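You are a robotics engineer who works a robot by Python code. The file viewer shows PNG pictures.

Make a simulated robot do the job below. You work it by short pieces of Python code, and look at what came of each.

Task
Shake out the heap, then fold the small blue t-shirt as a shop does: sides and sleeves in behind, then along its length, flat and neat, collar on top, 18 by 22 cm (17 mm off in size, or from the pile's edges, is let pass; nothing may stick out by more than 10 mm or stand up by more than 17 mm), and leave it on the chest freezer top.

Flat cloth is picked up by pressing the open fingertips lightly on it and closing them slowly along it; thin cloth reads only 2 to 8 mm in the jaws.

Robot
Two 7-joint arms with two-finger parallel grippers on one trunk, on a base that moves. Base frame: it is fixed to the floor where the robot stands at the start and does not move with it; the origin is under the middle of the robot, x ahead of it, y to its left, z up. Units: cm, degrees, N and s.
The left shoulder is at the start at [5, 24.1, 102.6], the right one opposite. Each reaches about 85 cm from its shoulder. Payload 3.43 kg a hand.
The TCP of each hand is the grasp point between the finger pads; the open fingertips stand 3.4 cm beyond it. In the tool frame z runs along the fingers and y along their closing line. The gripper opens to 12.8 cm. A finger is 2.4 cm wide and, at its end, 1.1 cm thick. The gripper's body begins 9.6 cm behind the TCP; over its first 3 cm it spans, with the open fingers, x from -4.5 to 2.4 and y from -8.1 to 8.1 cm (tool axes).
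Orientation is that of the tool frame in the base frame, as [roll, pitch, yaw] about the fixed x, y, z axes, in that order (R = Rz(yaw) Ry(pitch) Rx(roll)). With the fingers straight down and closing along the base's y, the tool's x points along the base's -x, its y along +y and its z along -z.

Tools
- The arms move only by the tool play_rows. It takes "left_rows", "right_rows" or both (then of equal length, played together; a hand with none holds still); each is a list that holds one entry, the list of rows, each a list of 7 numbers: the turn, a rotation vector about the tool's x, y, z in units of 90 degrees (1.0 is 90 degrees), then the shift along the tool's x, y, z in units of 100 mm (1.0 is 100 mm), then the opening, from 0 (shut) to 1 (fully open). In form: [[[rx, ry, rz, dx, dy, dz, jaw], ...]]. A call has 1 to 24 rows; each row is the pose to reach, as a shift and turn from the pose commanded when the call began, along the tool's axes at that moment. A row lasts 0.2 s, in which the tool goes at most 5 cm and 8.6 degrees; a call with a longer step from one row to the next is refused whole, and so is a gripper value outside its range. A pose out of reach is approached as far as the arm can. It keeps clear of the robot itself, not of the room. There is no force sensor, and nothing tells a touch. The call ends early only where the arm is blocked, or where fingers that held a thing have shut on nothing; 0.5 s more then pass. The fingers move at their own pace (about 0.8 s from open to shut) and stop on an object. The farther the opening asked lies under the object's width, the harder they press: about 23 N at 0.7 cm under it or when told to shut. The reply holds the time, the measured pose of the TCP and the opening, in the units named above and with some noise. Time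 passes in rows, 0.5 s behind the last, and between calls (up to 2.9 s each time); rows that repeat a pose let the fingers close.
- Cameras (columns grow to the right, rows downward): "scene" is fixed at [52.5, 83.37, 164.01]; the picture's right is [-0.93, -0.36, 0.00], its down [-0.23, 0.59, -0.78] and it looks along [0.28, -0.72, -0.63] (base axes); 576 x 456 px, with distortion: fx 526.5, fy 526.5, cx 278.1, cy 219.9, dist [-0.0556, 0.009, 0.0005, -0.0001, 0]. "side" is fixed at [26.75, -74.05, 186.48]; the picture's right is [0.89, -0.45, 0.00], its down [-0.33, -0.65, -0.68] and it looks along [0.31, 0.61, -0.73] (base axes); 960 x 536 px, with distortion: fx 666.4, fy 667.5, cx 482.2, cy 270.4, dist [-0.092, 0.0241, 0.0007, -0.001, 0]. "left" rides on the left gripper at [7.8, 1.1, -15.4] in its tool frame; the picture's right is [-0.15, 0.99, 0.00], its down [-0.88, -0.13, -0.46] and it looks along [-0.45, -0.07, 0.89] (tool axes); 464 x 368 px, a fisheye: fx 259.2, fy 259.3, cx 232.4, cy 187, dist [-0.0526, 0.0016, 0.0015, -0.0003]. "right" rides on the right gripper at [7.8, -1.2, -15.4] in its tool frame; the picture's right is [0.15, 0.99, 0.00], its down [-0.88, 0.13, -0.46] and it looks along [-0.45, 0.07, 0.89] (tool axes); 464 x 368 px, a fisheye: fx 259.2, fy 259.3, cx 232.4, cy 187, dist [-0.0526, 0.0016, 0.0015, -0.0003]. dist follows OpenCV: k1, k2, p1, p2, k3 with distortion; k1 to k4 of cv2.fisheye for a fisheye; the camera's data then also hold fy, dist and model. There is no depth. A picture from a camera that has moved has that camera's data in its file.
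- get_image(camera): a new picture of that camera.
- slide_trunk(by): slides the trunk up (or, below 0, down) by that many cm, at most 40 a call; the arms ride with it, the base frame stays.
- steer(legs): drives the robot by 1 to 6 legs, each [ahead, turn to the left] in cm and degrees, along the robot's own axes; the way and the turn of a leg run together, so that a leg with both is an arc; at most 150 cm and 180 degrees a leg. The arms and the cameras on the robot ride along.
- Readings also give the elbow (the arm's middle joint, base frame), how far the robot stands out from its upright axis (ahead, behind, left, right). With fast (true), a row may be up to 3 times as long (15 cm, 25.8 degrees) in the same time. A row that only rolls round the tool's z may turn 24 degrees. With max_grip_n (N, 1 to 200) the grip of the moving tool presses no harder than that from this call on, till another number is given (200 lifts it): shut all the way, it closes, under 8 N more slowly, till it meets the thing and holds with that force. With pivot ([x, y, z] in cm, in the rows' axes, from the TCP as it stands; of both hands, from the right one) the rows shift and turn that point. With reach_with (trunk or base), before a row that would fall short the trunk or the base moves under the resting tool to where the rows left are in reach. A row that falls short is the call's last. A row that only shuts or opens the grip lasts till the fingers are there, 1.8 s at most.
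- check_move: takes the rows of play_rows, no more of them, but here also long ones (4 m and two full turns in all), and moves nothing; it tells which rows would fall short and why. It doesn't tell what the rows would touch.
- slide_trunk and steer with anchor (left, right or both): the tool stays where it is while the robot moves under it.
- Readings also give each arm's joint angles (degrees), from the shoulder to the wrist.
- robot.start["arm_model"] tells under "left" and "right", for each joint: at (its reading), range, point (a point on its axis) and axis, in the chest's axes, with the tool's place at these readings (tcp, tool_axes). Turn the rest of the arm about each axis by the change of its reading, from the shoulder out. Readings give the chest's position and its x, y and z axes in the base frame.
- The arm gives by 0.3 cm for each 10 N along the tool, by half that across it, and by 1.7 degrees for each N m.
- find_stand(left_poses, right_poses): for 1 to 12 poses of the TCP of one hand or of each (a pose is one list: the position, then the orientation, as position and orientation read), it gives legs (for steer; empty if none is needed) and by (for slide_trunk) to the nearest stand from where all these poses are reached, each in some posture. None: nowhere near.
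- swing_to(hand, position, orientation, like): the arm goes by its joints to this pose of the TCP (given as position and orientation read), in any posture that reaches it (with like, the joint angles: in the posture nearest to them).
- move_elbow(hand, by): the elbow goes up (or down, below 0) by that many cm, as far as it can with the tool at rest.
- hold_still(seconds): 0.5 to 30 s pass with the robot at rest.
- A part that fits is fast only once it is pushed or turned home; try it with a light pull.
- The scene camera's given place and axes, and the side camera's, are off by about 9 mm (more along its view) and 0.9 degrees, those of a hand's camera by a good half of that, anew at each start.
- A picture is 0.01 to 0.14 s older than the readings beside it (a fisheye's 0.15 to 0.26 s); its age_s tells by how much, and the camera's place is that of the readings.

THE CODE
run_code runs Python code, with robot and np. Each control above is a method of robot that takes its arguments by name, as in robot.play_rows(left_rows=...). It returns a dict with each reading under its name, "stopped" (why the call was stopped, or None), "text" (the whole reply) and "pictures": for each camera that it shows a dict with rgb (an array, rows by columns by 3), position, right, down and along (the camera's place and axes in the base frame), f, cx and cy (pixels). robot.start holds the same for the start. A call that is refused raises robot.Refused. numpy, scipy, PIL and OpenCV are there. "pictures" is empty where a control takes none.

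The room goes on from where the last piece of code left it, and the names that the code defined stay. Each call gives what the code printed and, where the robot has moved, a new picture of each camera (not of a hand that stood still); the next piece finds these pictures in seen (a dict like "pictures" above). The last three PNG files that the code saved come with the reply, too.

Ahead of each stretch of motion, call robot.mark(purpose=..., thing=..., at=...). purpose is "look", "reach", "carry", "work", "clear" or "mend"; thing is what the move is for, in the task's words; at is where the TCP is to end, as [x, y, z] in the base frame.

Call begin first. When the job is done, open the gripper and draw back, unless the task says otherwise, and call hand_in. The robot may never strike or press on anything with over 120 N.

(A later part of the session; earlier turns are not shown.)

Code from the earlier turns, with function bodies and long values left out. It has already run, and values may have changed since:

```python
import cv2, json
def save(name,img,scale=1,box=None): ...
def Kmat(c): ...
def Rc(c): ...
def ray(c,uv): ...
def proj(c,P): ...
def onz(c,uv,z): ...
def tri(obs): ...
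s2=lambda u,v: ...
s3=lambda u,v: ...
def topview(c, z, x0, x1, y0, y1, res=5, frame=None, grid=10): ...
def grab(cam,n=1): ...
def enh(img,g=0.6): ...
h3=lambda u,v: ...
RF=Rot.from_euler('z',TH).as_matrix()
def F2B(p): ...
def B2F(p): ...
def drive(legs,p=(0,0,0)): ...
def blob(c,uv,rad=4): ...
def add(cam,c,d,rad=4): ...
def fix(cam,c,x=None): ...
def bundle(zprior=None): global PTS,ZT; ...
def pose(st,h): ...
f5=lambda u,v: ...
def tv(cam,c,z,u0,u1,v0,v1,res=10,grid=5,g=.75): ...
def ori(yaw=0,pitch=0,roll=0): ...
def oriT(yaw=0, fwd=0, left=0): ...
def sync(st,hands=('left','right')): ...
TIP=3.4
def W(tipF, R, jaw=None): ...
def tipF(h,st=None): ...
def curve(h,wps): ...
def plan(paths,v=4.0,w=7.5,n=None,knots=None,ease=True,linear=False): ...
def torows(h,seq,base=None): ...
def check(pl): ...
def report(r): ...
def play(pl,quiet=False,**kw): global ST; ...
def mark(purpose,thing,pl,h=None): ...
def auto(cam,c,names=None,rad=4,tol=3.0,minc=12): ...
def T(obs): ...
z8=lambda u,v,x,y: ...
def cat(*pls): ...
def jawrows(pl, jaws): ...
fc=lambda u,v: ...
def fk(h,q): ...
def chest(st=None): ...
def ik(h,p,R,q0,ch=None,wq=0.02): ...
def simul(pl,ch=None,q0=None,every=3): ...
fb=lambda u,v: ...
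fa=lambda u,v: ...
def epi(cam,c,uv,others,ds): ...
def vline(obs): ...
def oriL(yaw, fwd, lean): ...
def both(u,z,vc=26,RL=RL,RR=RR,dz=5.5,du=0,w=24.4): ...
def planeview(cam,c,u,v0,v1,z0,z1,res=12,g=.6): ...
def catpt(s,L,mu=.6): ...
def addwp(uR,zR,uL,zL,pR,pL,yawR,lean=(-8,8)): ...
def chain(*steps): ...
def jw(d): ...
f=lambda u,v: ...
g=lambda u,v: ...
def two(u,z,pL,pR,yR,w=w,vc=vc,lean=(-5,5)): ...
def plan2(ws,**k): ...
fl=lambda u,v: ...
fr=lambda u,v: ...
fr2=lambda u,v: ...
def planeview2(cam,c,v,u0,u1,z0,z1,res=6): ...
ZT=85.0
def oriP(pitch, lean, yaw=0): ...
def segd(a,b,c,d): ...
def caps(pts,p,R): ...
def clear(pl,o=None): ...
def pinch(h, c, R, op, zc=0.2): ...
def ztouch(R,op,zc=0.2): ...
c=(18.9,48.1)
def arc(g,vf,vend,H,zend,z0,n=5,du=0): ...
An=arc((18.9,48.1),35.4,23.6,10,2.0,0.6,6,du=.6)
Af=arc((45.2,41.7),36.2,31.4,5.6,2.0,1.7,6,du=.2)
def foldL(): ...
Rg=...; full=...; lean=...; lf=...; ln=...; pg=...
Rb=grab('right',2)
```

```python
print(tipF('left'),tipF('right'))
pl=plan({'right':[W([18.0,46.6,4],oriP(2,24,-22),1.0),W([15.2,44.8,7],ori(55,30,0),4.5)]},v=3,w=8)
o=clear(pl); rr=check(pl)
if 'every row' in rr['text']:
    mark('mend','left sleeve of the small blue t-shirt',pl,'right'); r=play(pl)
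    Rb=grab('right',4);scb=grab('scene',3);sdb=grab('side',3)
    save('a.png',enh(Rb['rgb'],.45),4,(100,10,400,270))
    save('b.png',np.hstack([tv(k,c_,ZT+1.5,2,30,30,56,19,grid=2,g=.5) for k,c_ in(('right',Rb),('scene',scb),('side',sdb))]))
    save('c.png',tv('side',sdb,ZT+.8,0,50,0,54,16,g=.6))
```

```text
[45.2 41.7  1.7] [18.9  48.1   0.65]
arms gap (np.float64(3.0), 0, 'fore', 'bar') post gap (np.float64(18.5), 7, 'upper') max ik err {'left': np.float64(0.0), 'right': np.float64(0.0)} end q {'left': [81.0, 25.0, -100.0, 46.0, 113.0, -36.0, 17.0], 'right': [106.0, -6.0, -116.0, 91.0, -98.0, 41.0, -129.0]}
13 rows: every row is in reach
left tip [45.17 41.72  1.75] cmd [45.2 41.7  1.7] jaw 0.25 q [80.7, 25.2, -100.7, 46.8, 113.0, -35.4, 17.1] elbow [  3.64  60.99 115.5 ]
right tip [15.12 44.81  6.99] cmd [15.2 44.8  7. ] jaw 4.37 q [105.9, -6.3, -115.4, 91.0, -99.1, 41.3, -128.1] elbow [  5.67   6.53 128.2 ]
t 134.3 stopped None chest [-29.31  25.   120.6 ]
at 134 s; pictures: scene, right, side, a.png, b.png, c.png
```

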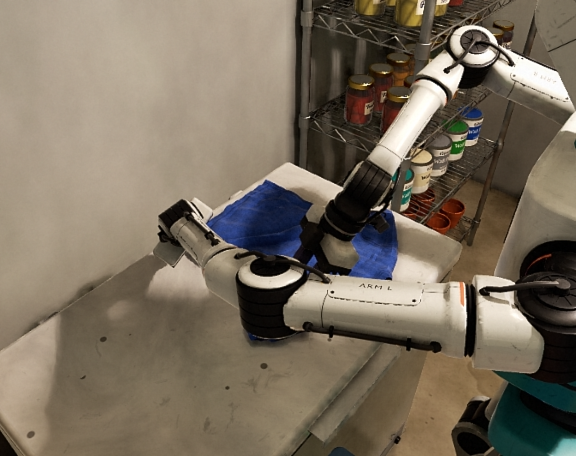

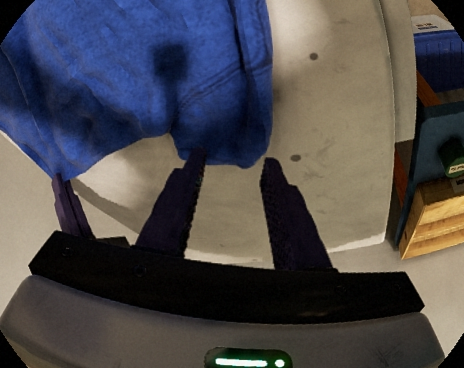

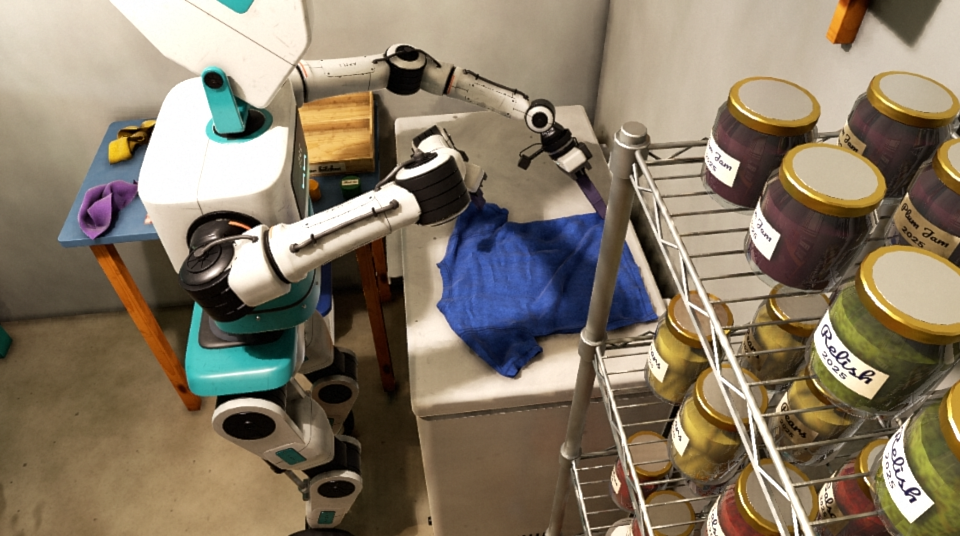

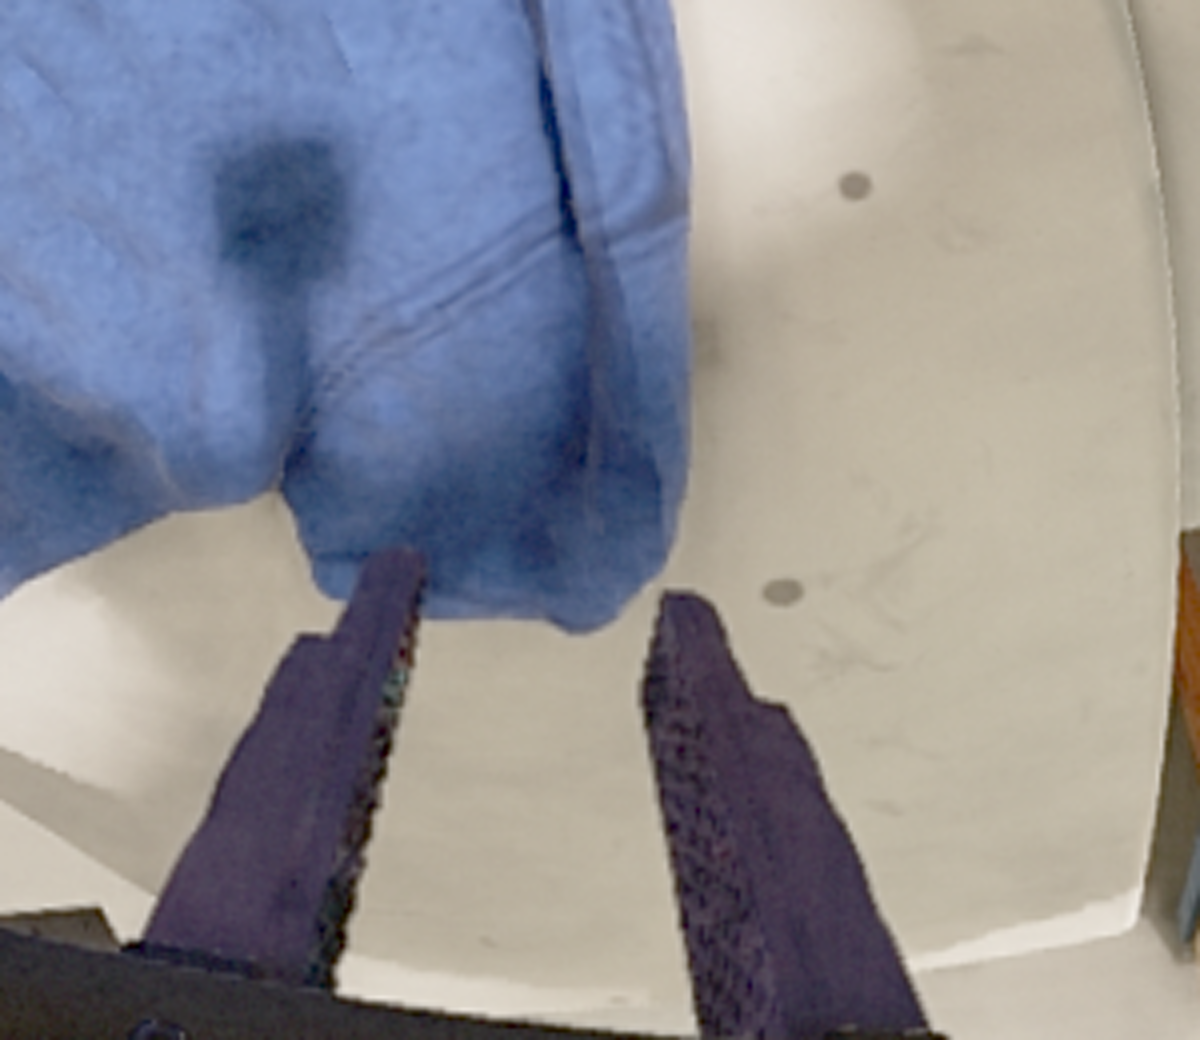

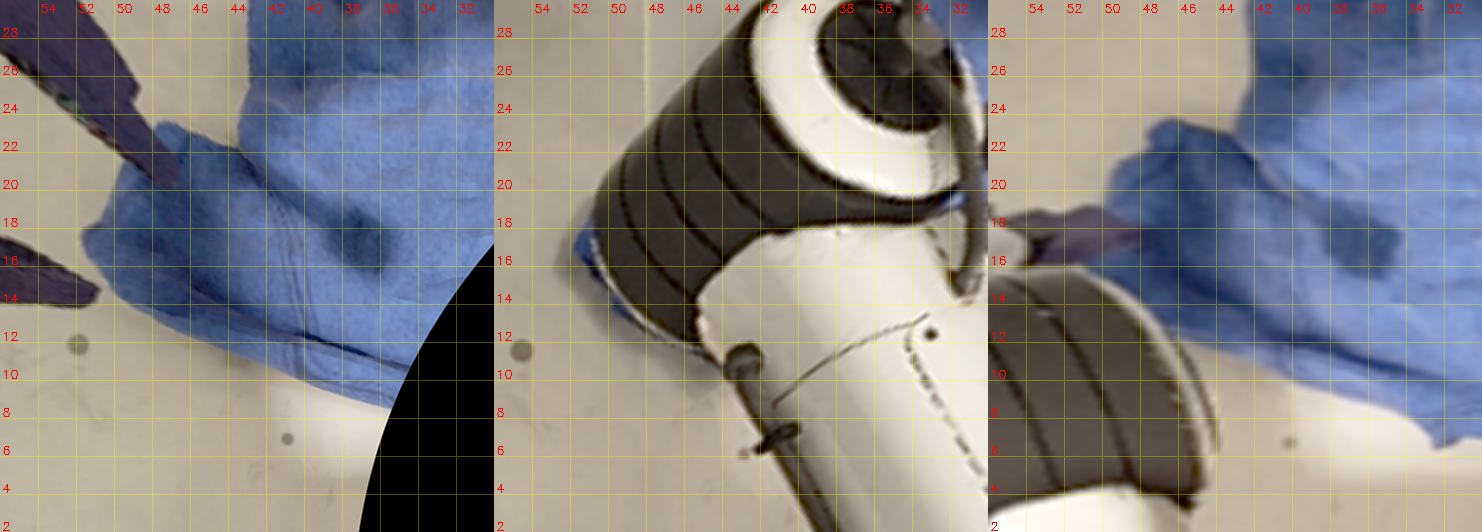

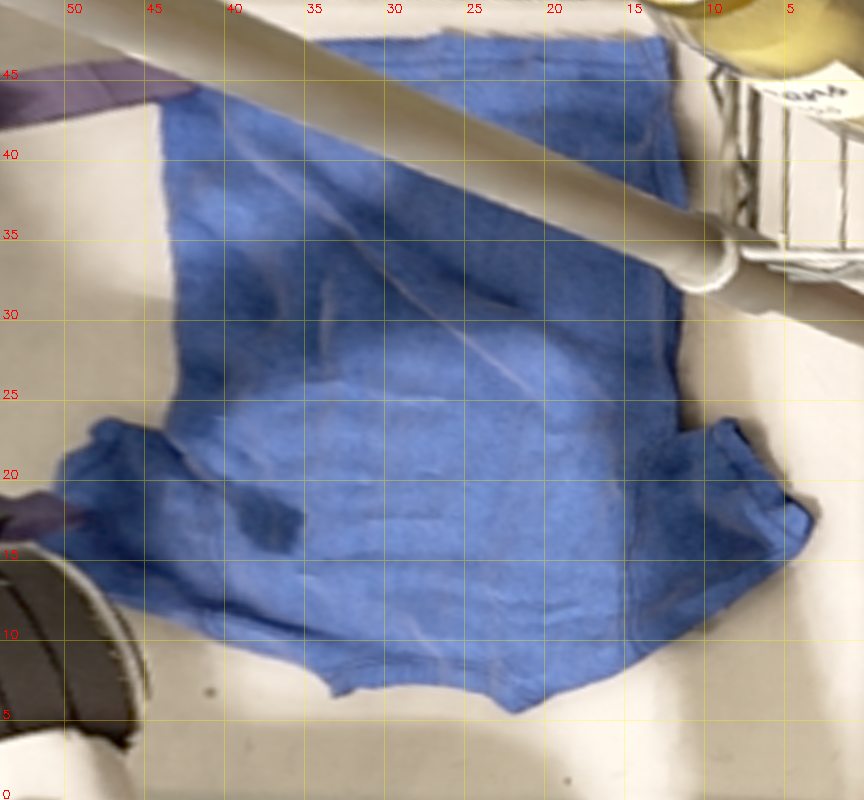

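```python
Rg=ori(57,31,0); c=(15.2,48.5)
pg=chain(lambda:plan({'right':[W([14.7,47.6,4.2],Rg,4.1),W([*c,ztouch(Rg,4.1,.15)-.0],Rg,4.1)]},v=2.2,w=4),
         lambda:{'right':pinch('right',c,Rg,4.1,.15)})
An=arc((15.2,48.5),36.3,26.0,9.5,2.2,0.75,6,du=1.2); Af=arc((45.2,41.7),36.3,31.7,5.5,2.0,1.7,6,du=.1)
ln=[(28,3,48),(24,8,30),(19,13,8),(14,18,-14),(9,22,-34),(5,25,-46)]; lf=[(31,-27),(32,-22),(34,-14),(36,-5),(37,1),(38,4)]
def foldL(): return plan({'right':[W(p,oriP(*a),0) for p,a in zip(An,ln)],'left':[W(p,oriP(a,l),0) for p,(a,l) in zip(Af,lf)]},v=2.2,w=7.5)
full=chain(lambda:pg,foldL); o=clear(full); r1=check(pg); r2=check(full)
if 'every row' in r1['text']:
    mark('mend','left sleeve of the small blue t-shirt',pg,'right'); r=play(pg)
    Rb=grab('right',2); save('a.png',enh(Rb['rgb'],.45),4,(100,10,400,270))
```

```text
arms gap (np.float64(4.3), 23, 'fore', 'bar') post gap (np.float64(11.3), 28, 'upper') max ik err {'left': np.float64(0.0), 'right': np.float64(0.0)} end q {'left': [91.0, -3.0, -128.0, 45.0, 81.0, -43.0, 62.0], 'right': [103.0, 18.0, -121.0, 113.0, -117.0, 51.0, -24.0]}
12 rows: every row is in reach
29 rows: every row is in reach
left tip [45.16 41.7   1.77] cmd [45.2 41.7  1.7] jaw 0.25 q [80.7, 25.2, -100.7, 46.8, 112.9, -35.5, 17.2] elbow [  3.64  60.99 115.5 ]
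right tip [15.18 48.51  0.83] cmd [15.2  48.5   0.74] jaw 0.32 q [95.1, -12.8, -117.5, 80.5, -106.1, 39.3, -129.2] elbow [  5.72  10.04 122.3 ]
t 142.8 stopped None chest [-29.32  24.97 120.55]
at 143 s; pictures: scene, right, side, a.png
```

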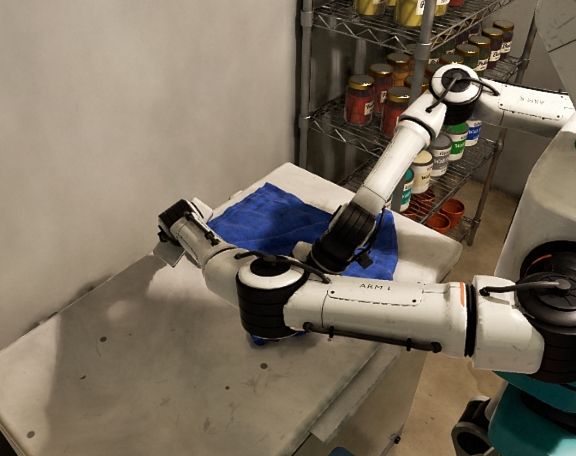

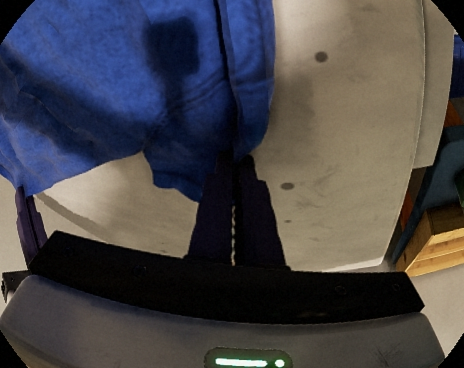

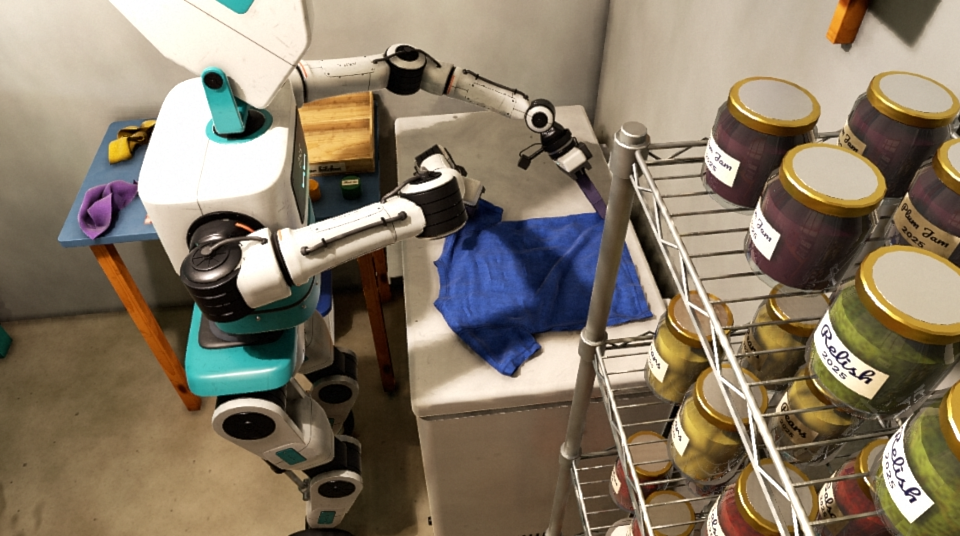

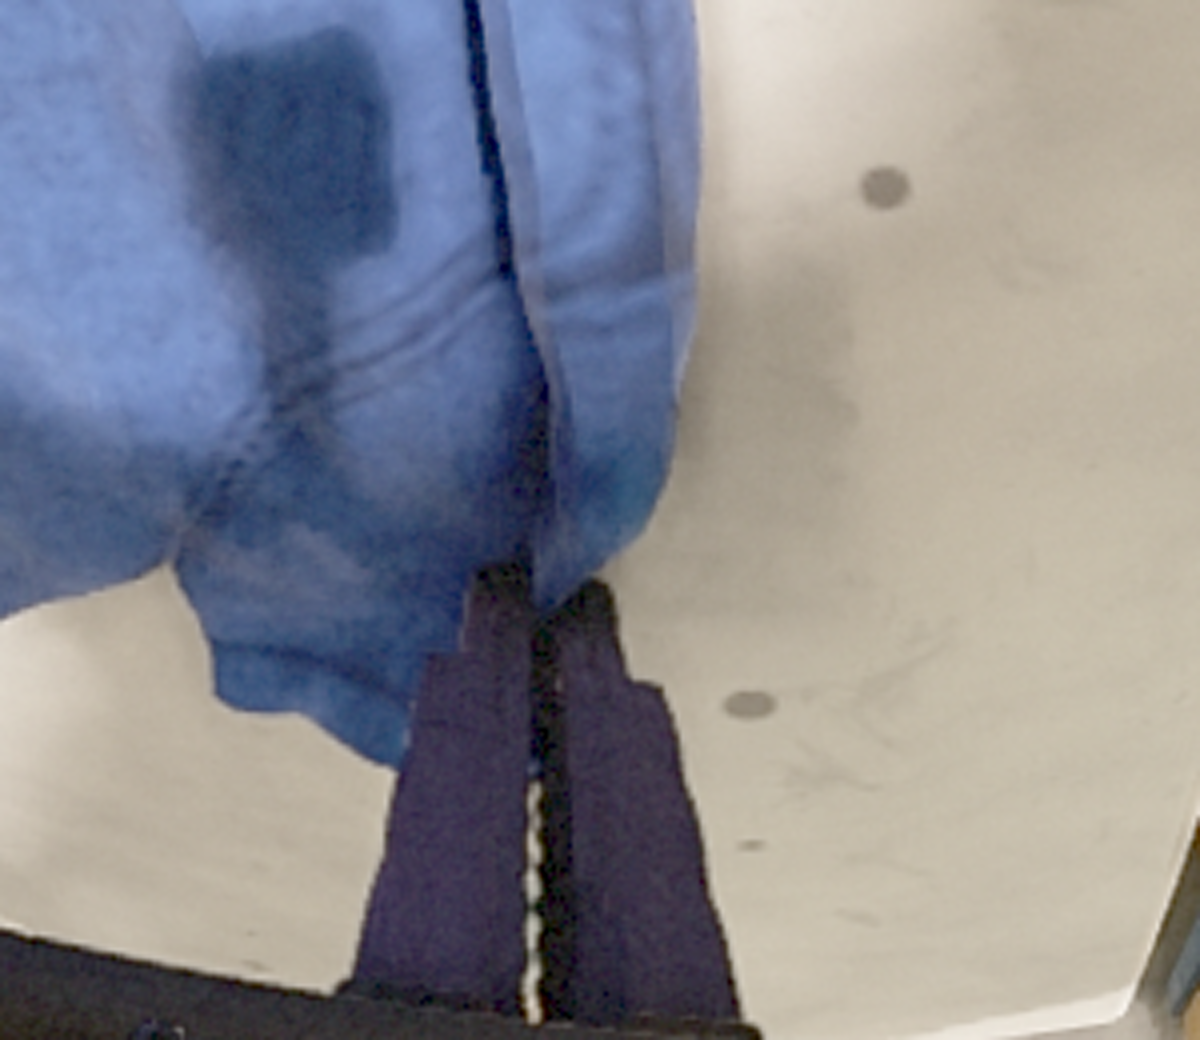

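```python
An=arc((15.2,48.5),36.9,28.0,9.3,3.0,0.75,6,du=0.6); Af=arc((45.2,41.7),36.4,32.3,5.5,2.4,1.7,6,du=.1)
pl=foldL(); o=clear(pl); rr=check(pl)
def look(n=3,box=(0,50,0,54),res=12,z=1.0,cams=('scene','side','left','right')):
    global PIC
    PIC={k:grab(k,n) for k in ('scene','side','left','right')}
    ims=[tv(k,PIC[k],ZT+z,*box,res,g=.55) for k in cams]
    save('top.png',np.vstack([np.hstack(ims[:2]),np.hstack(ims[2:])]) if len(ims)==4 else np.hstack(ims))
if 'every row' in rr['text']:
    mark('work','fold the left side and sleeve of the small blue t-shirt in behind',pl,'right'); r=play(pl); look()
```

```text
arms gap (np.float64(3.9), 11, 'fore', 'bar') post gap (np.float64(11.3), 15, 'upper') max ik err {'left': np.float64(0.0), 'right': np.float64(0.0)} end q {'left': [92.0, -2.0, -128.0, 46.0, 80.0, -43.0, 63.0], 'right': [101.0, 16.0, -116.0, 112.0, -116.0, 55.0, -24.0]}
16 rows: every row is in reach
left tip [45.34 32.26  2.44] cmd [45.3 32.3  2.4] jaw 0.25 q [89.9, -0.4, -122.1, 46.3, 74.6, -45.7, 62.1] elbow [  6.35  47.74 119.4 ]
right tip [15.77 28.01  2.99] cmd [15.8 28.   3. ] jaw 0.32 q [101.3, 15.5, -117.2, 112.2, -116.5, 54.7, -23.7] elbow [  6.05  -5.2  125.6 ]
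t 146.8 stopped None chest [-29.32  24.99 120.57]
at 147 s; pictures: scene, right, left, side, top.png
```

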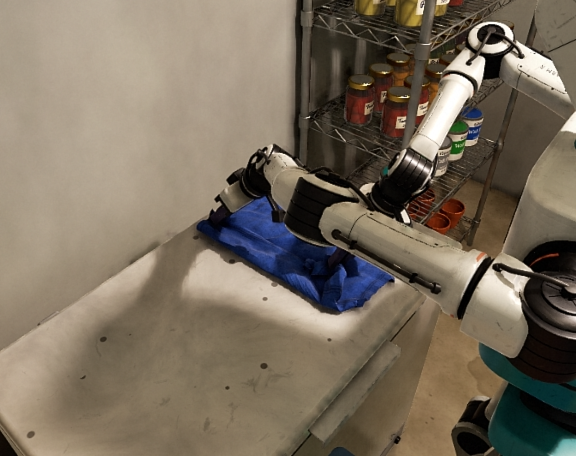

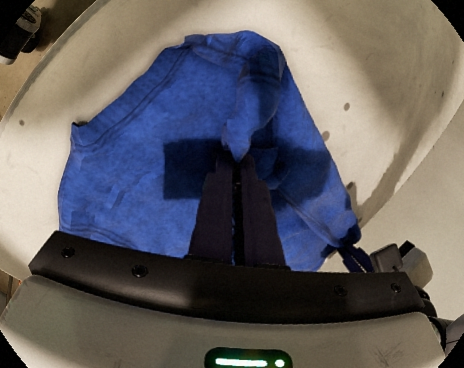

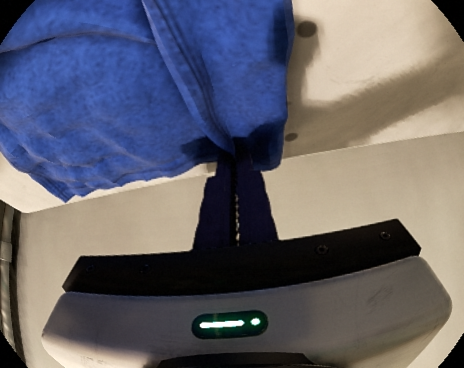

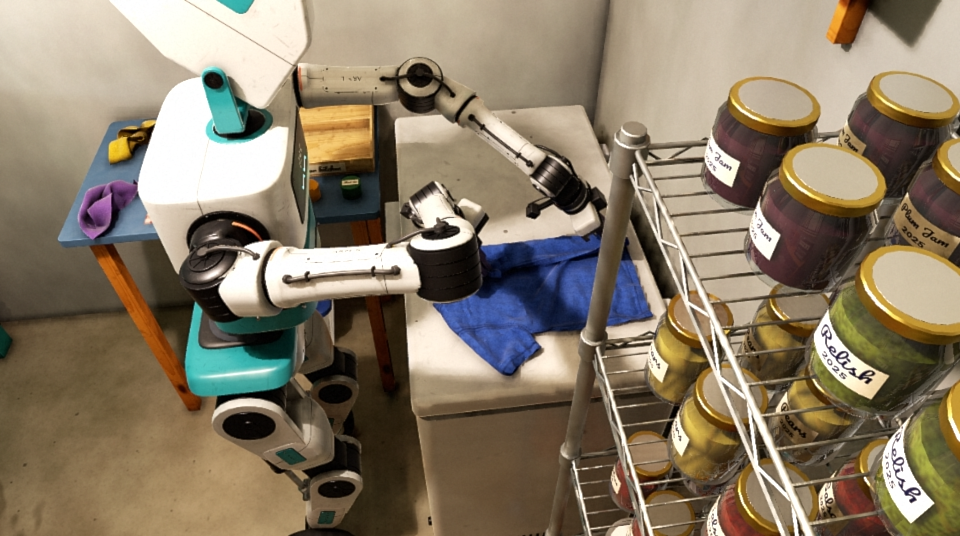

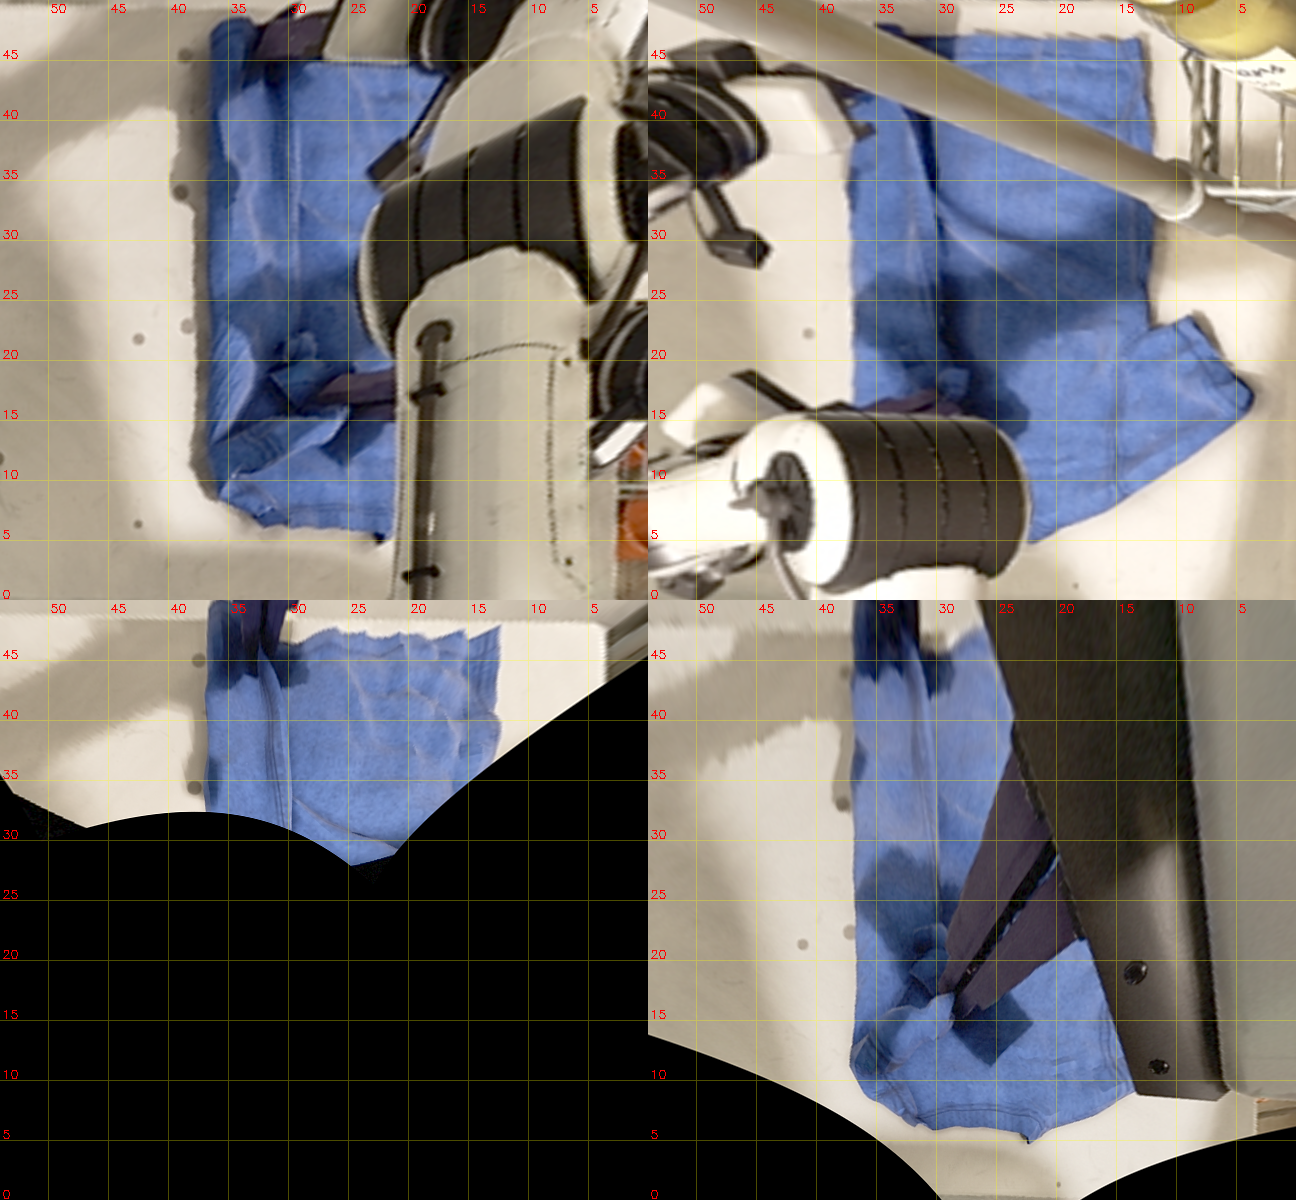

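```python
save('a.png',enh(PIC['right']['rgb'],.45),5,(150,15,370,270))
save('b.png',enh(PIC['scene']['rgb'],.5),9,(270,220,400,320))
print('neck L',*T([('right',PIC['right'],(186,36)),('scene',PIC['scene'],(364,304))]))
```

```text
neck L [ 5.91 31.73  1.52] [0.13, 0.13]
at 147 s; pictures: a.png, b.png
```

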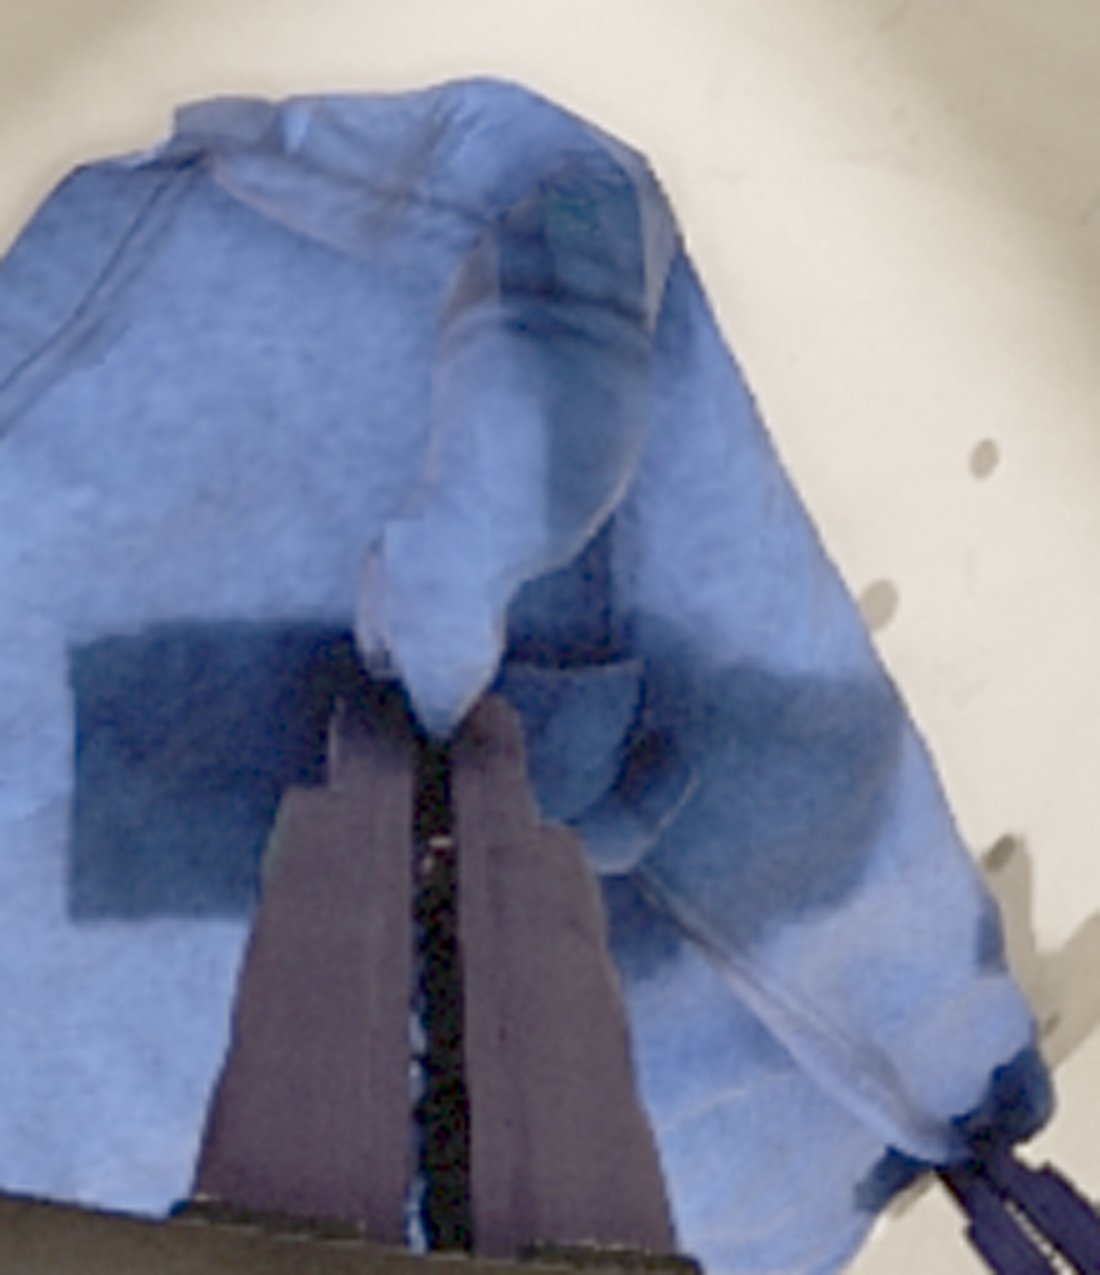

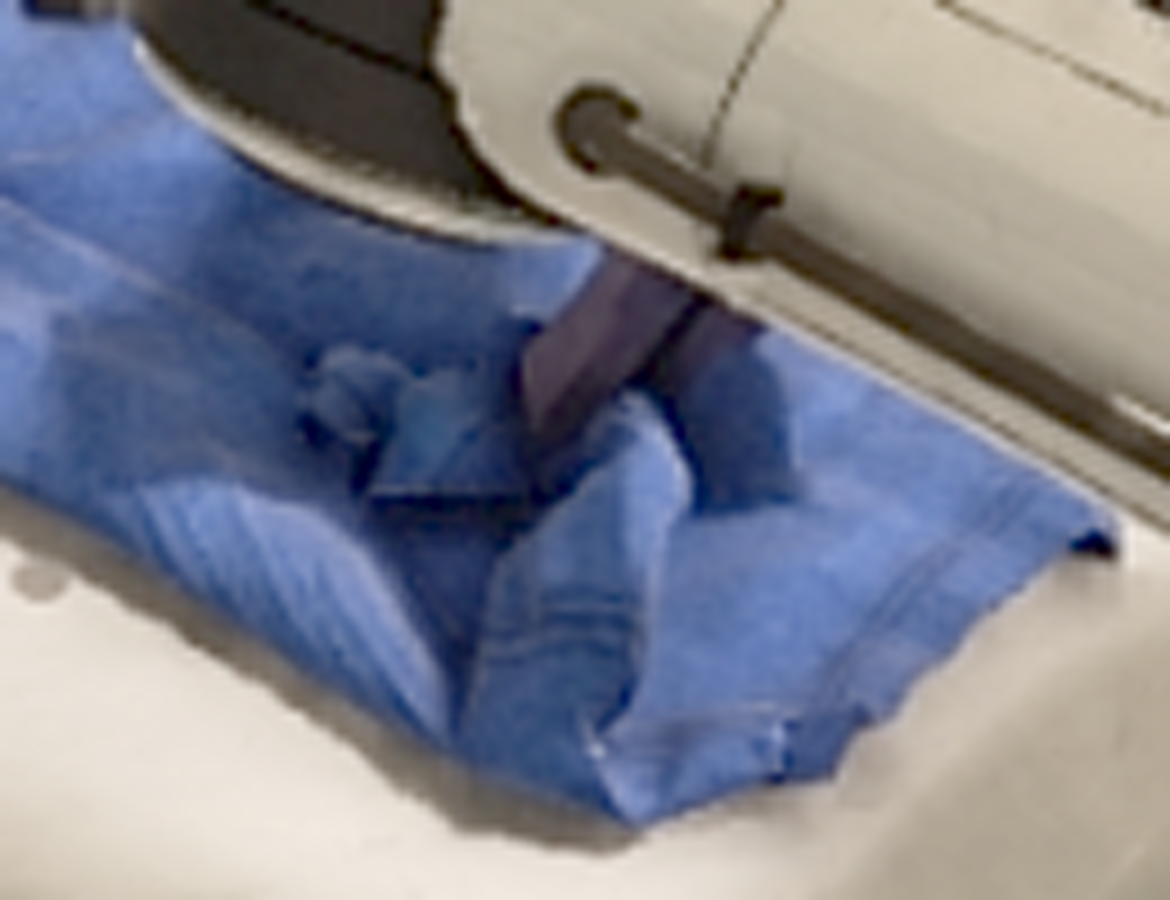

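```python
pl=chain(lambda:plan({'right':[W([15.6,26.4,2.6],oriP(3,27,-46)),W([15.4,25.6,1.9],oriP(0,30,-46))],'left':[W([45.4,31.7,2.2],oriP(38,5)),W([45.4,31.3,1.6],oriP(38,6))]},v=1.0,w=3),
         lambda:jw({'left':[2.4,2.4],'right':[2.4,2.4]}),
         lambda:plan({'right':[W([13.6,23.8,6],oriP(0,25,-42),3),W([19,20,14],oriP(0,8,-10),5)],
                      'left':[W([43,30.8,6],oriP(36,4),3),W([33,42,17],oriP(8,-8,0),5)]},v=3.4,w=7))
o=clear(pl); rr=check(pl)
if 'every row' in rr['text']:
    mark('work','fold the left side and sleeve of the small blue t-shirt in behind',pl,'right'); r=play(pl); look(4)
    save('a.png',tv('right',PIC['right'],ZT+1.2,2,32,14,42,36,grid=2,g=.5))
```

```text
arms gap (np.float64(5.1), 0, 'fore', 'bar') post gap (np.float64(10.9), 2, 'upper') max ik err {'left': np.float64(0.0), 'right': np.float64(0.0)} end q {'left': [106.0, 25.0, -105.0, 61.0, 109.0, -79.0, 34.0], 'right': [109.0, 25.0, -106.0, 92.0, -71.0, 74.0, -106.0]}
16 rows: every row is in reach
left tip [33.01 41.97 17.06] cmd [33. 42. 17.] jaw 4.97 q [106.2, 24.6, -105.7, 61.2, 109.4, -78.3, 33.9] elbow [  3.11  60.7  128.2 ]
right tip [18.91 20.06 13.97] cmd [19. 20. 14.] jaw 4.93 q [111.0, 23.9, -109.1, 91.8, -68.1, 72.0, -107.2] elbow [  3.6   -9.44 130.4 ]
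t 151.2 stopped None chest [-29.31  25.   120.57]
at 151 s; pictures: scene, right, left, side, top.png, a.png
```

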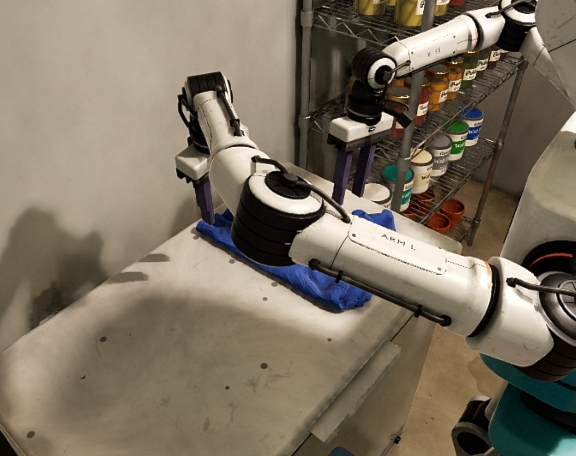

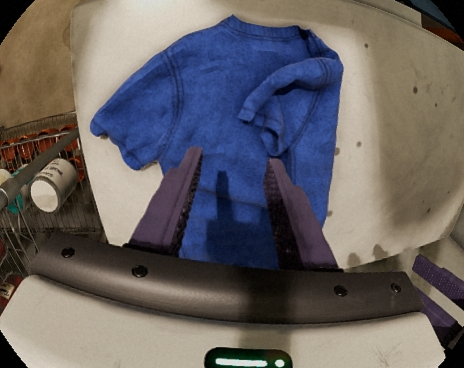

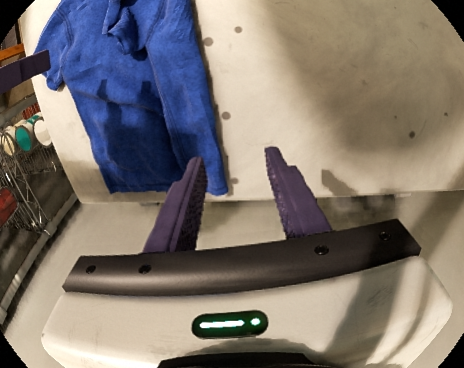

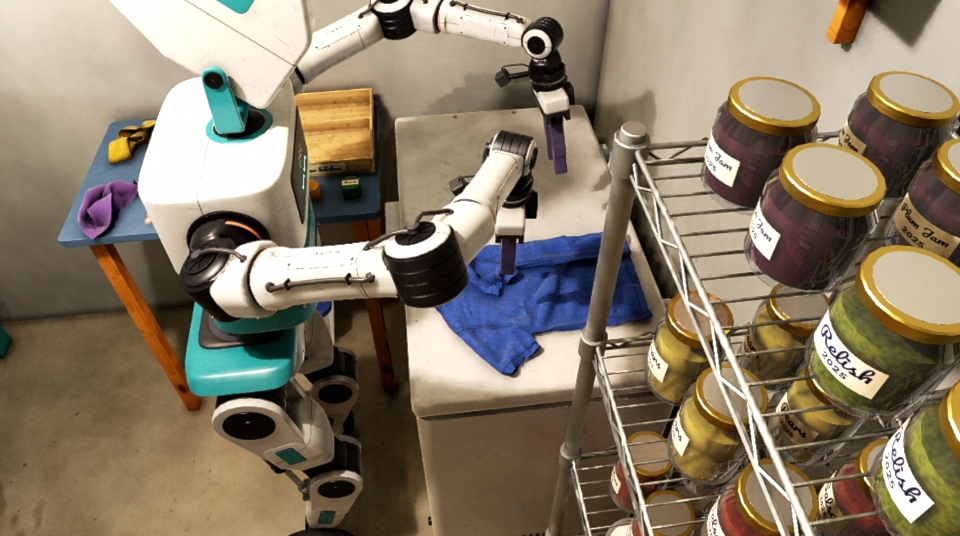

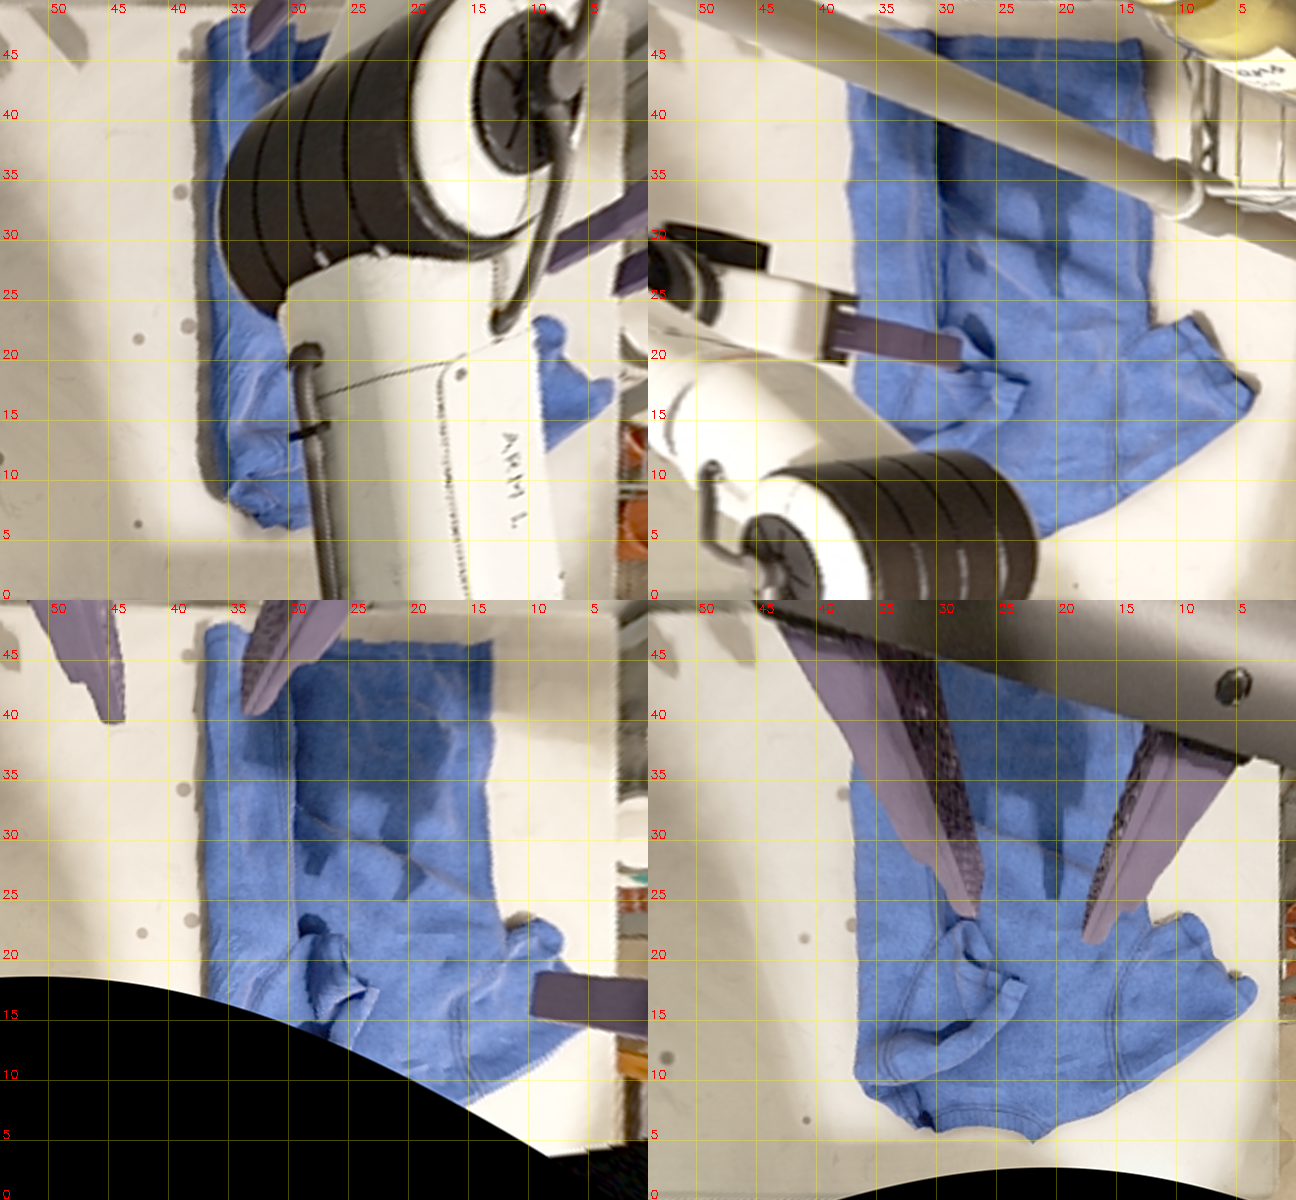

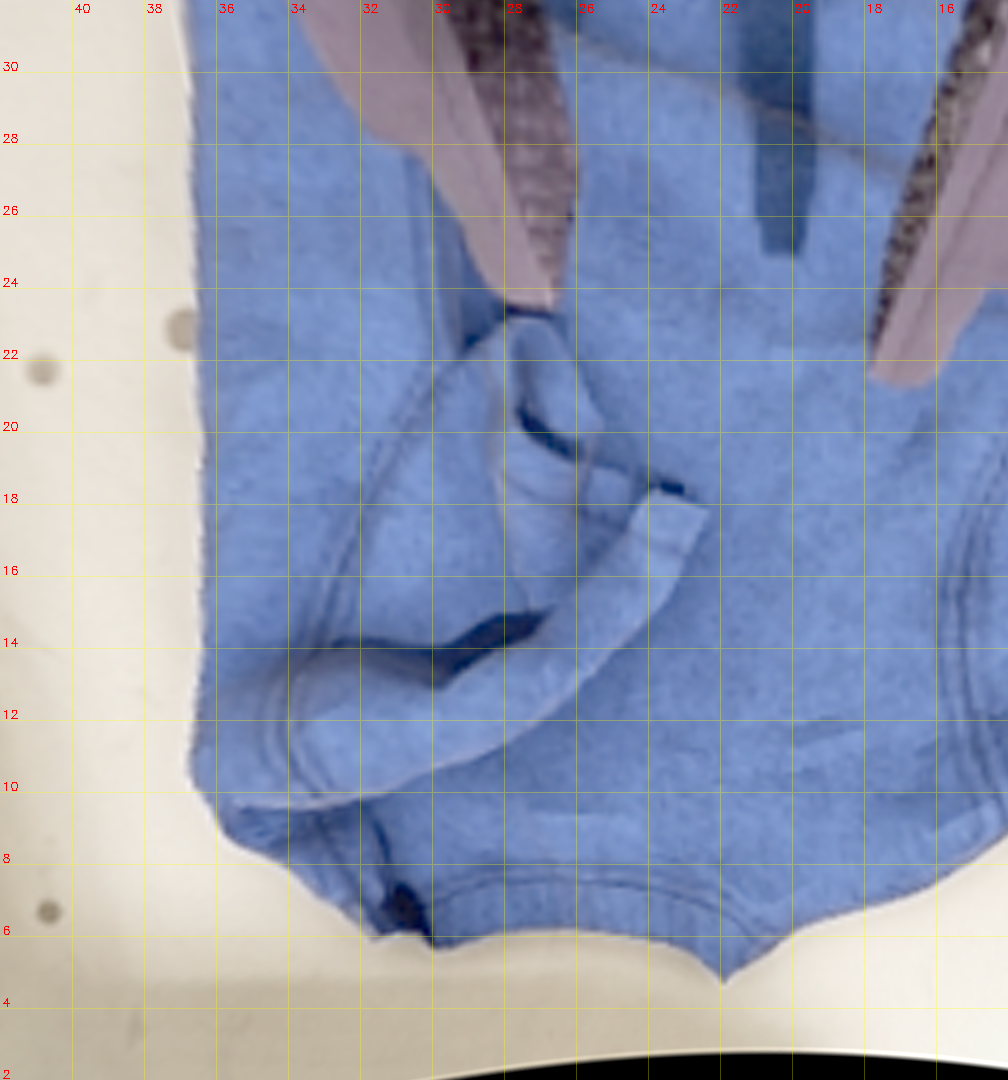

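```python
from scipy.ndimage import gaussian_filter
def rect(cam,c,z,box,res):
    cf=fix(cam,c); u0,u1,v0,v1=box
    xs=u1-(np.arange(int((u1-u0)*res))+.5)/res; ys=v1-(np.arange(int((v1-v0)*res))+.5)/res
    X,Y=np.meshgrid(xs,ys,indexing='ij'); P=F2B(np.c_[X.ravel(),Y.ravel(),np.full(X.size,ZT+z)])
    m=proj(cf,P).reshape(len(xs),len(ys),2).astype(np.float32)
    im=cv2.remap(c.get('f32',c['rgb'].astype(np.float32)),m[...,0],m[...,1],cv2.INTER_CUBIC)
    ok=(im[...,2]>1.35*im[...,0])&(im[...,2]>25)&(im[...,1]>im[...,0]*1.05)
    return np.log(np.clip(im[...,1]*.5+im[...,2],1,None)+10),ok
def stereo(views,box,res=8,zs=np.arange(0,5.01,.125),s0=.08,s1=.5,win=.9,tol=.3):
    C=[]
    for z in zs:
        F=[]
        for k,c in views:
            g,ok=rect(k,c,z,box,res); w=cv2.erode(ok.astype(np.uint8),np.ones((3,3))).astype(np.float32)
            nb=lambda s:gaussian_filter(g*w,s*res)/(gaussian_filter(w,s*res)+1e-4)
            h=(nb(s0)-nb(s1))*w; h=h/np.sqrt(gaussian_filter(h*h,.4*res)+2e-5); F.append((h,w))
        num=0;den=0
        for i in range(len(F)):
            for j in range(i):
                w=F[i][1]*F[j][1]; a=F[i][0]*w;b=F[j][0]*w; G=lambda x:gaussian_filter(x,win*res)
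                ww=G(w); num=num+ww*G(a*b)/np.sqrt(G(a*a)*G(b*b)+1e-6); den=den+ww
        C.append(num/(den+.15))
    C=np.array(C); return zs[C.argmax(0)],C.max(0)
def showH(H,Q,box,res,name,zmax=4,tol=.3,sc=3,step=2):
    im=cv2.applyColorMap(np.clip(H/zmax*255,0,255).astype(np.uint8),cv2.COLORMAP_TURBO)[...,::-1].copy(); im[Q<tol]=(60,60,60)
    im=cv2.resize(im,None,fx=sc,fy=sc,interpolation=cv2.INTER_NEAREST); u0,u1,v0,v1=box
    for u in np.arange(u0+step,u1,step):
        cv2.putText(im,'%g'%u,(0,int((u1-u)*res*sc)+4),0,.4,(255,255,255),1)
        for v in np.arange(v0+step,v1-step/2,step):
            i,j=int((u1-u)*res),int((v1-v)*res)
            if u==u0+step: cv2.putText(im,'%g'%v,(j*sc-8,12),0,.4,(255,255,255),1)
            if Q[i,j]>=tol: cv2.putText(im,'%.1f'%H[i,j],(j*sc-11,i*sc+4),0,.42,(0,0,0),1)
    save(name,im)
box=(2,48,2,42)
H,Q=stereo([(k,PIC[k]) for k in('left','right','side','scene')],box,8); showH(H,Q,box,8,'h.png')
save('a.png',enh(PIC['right']['rgb'],.5),8,(225,10,355,170))
```

```text
at 151 s; pictures: h.png, a.png
```

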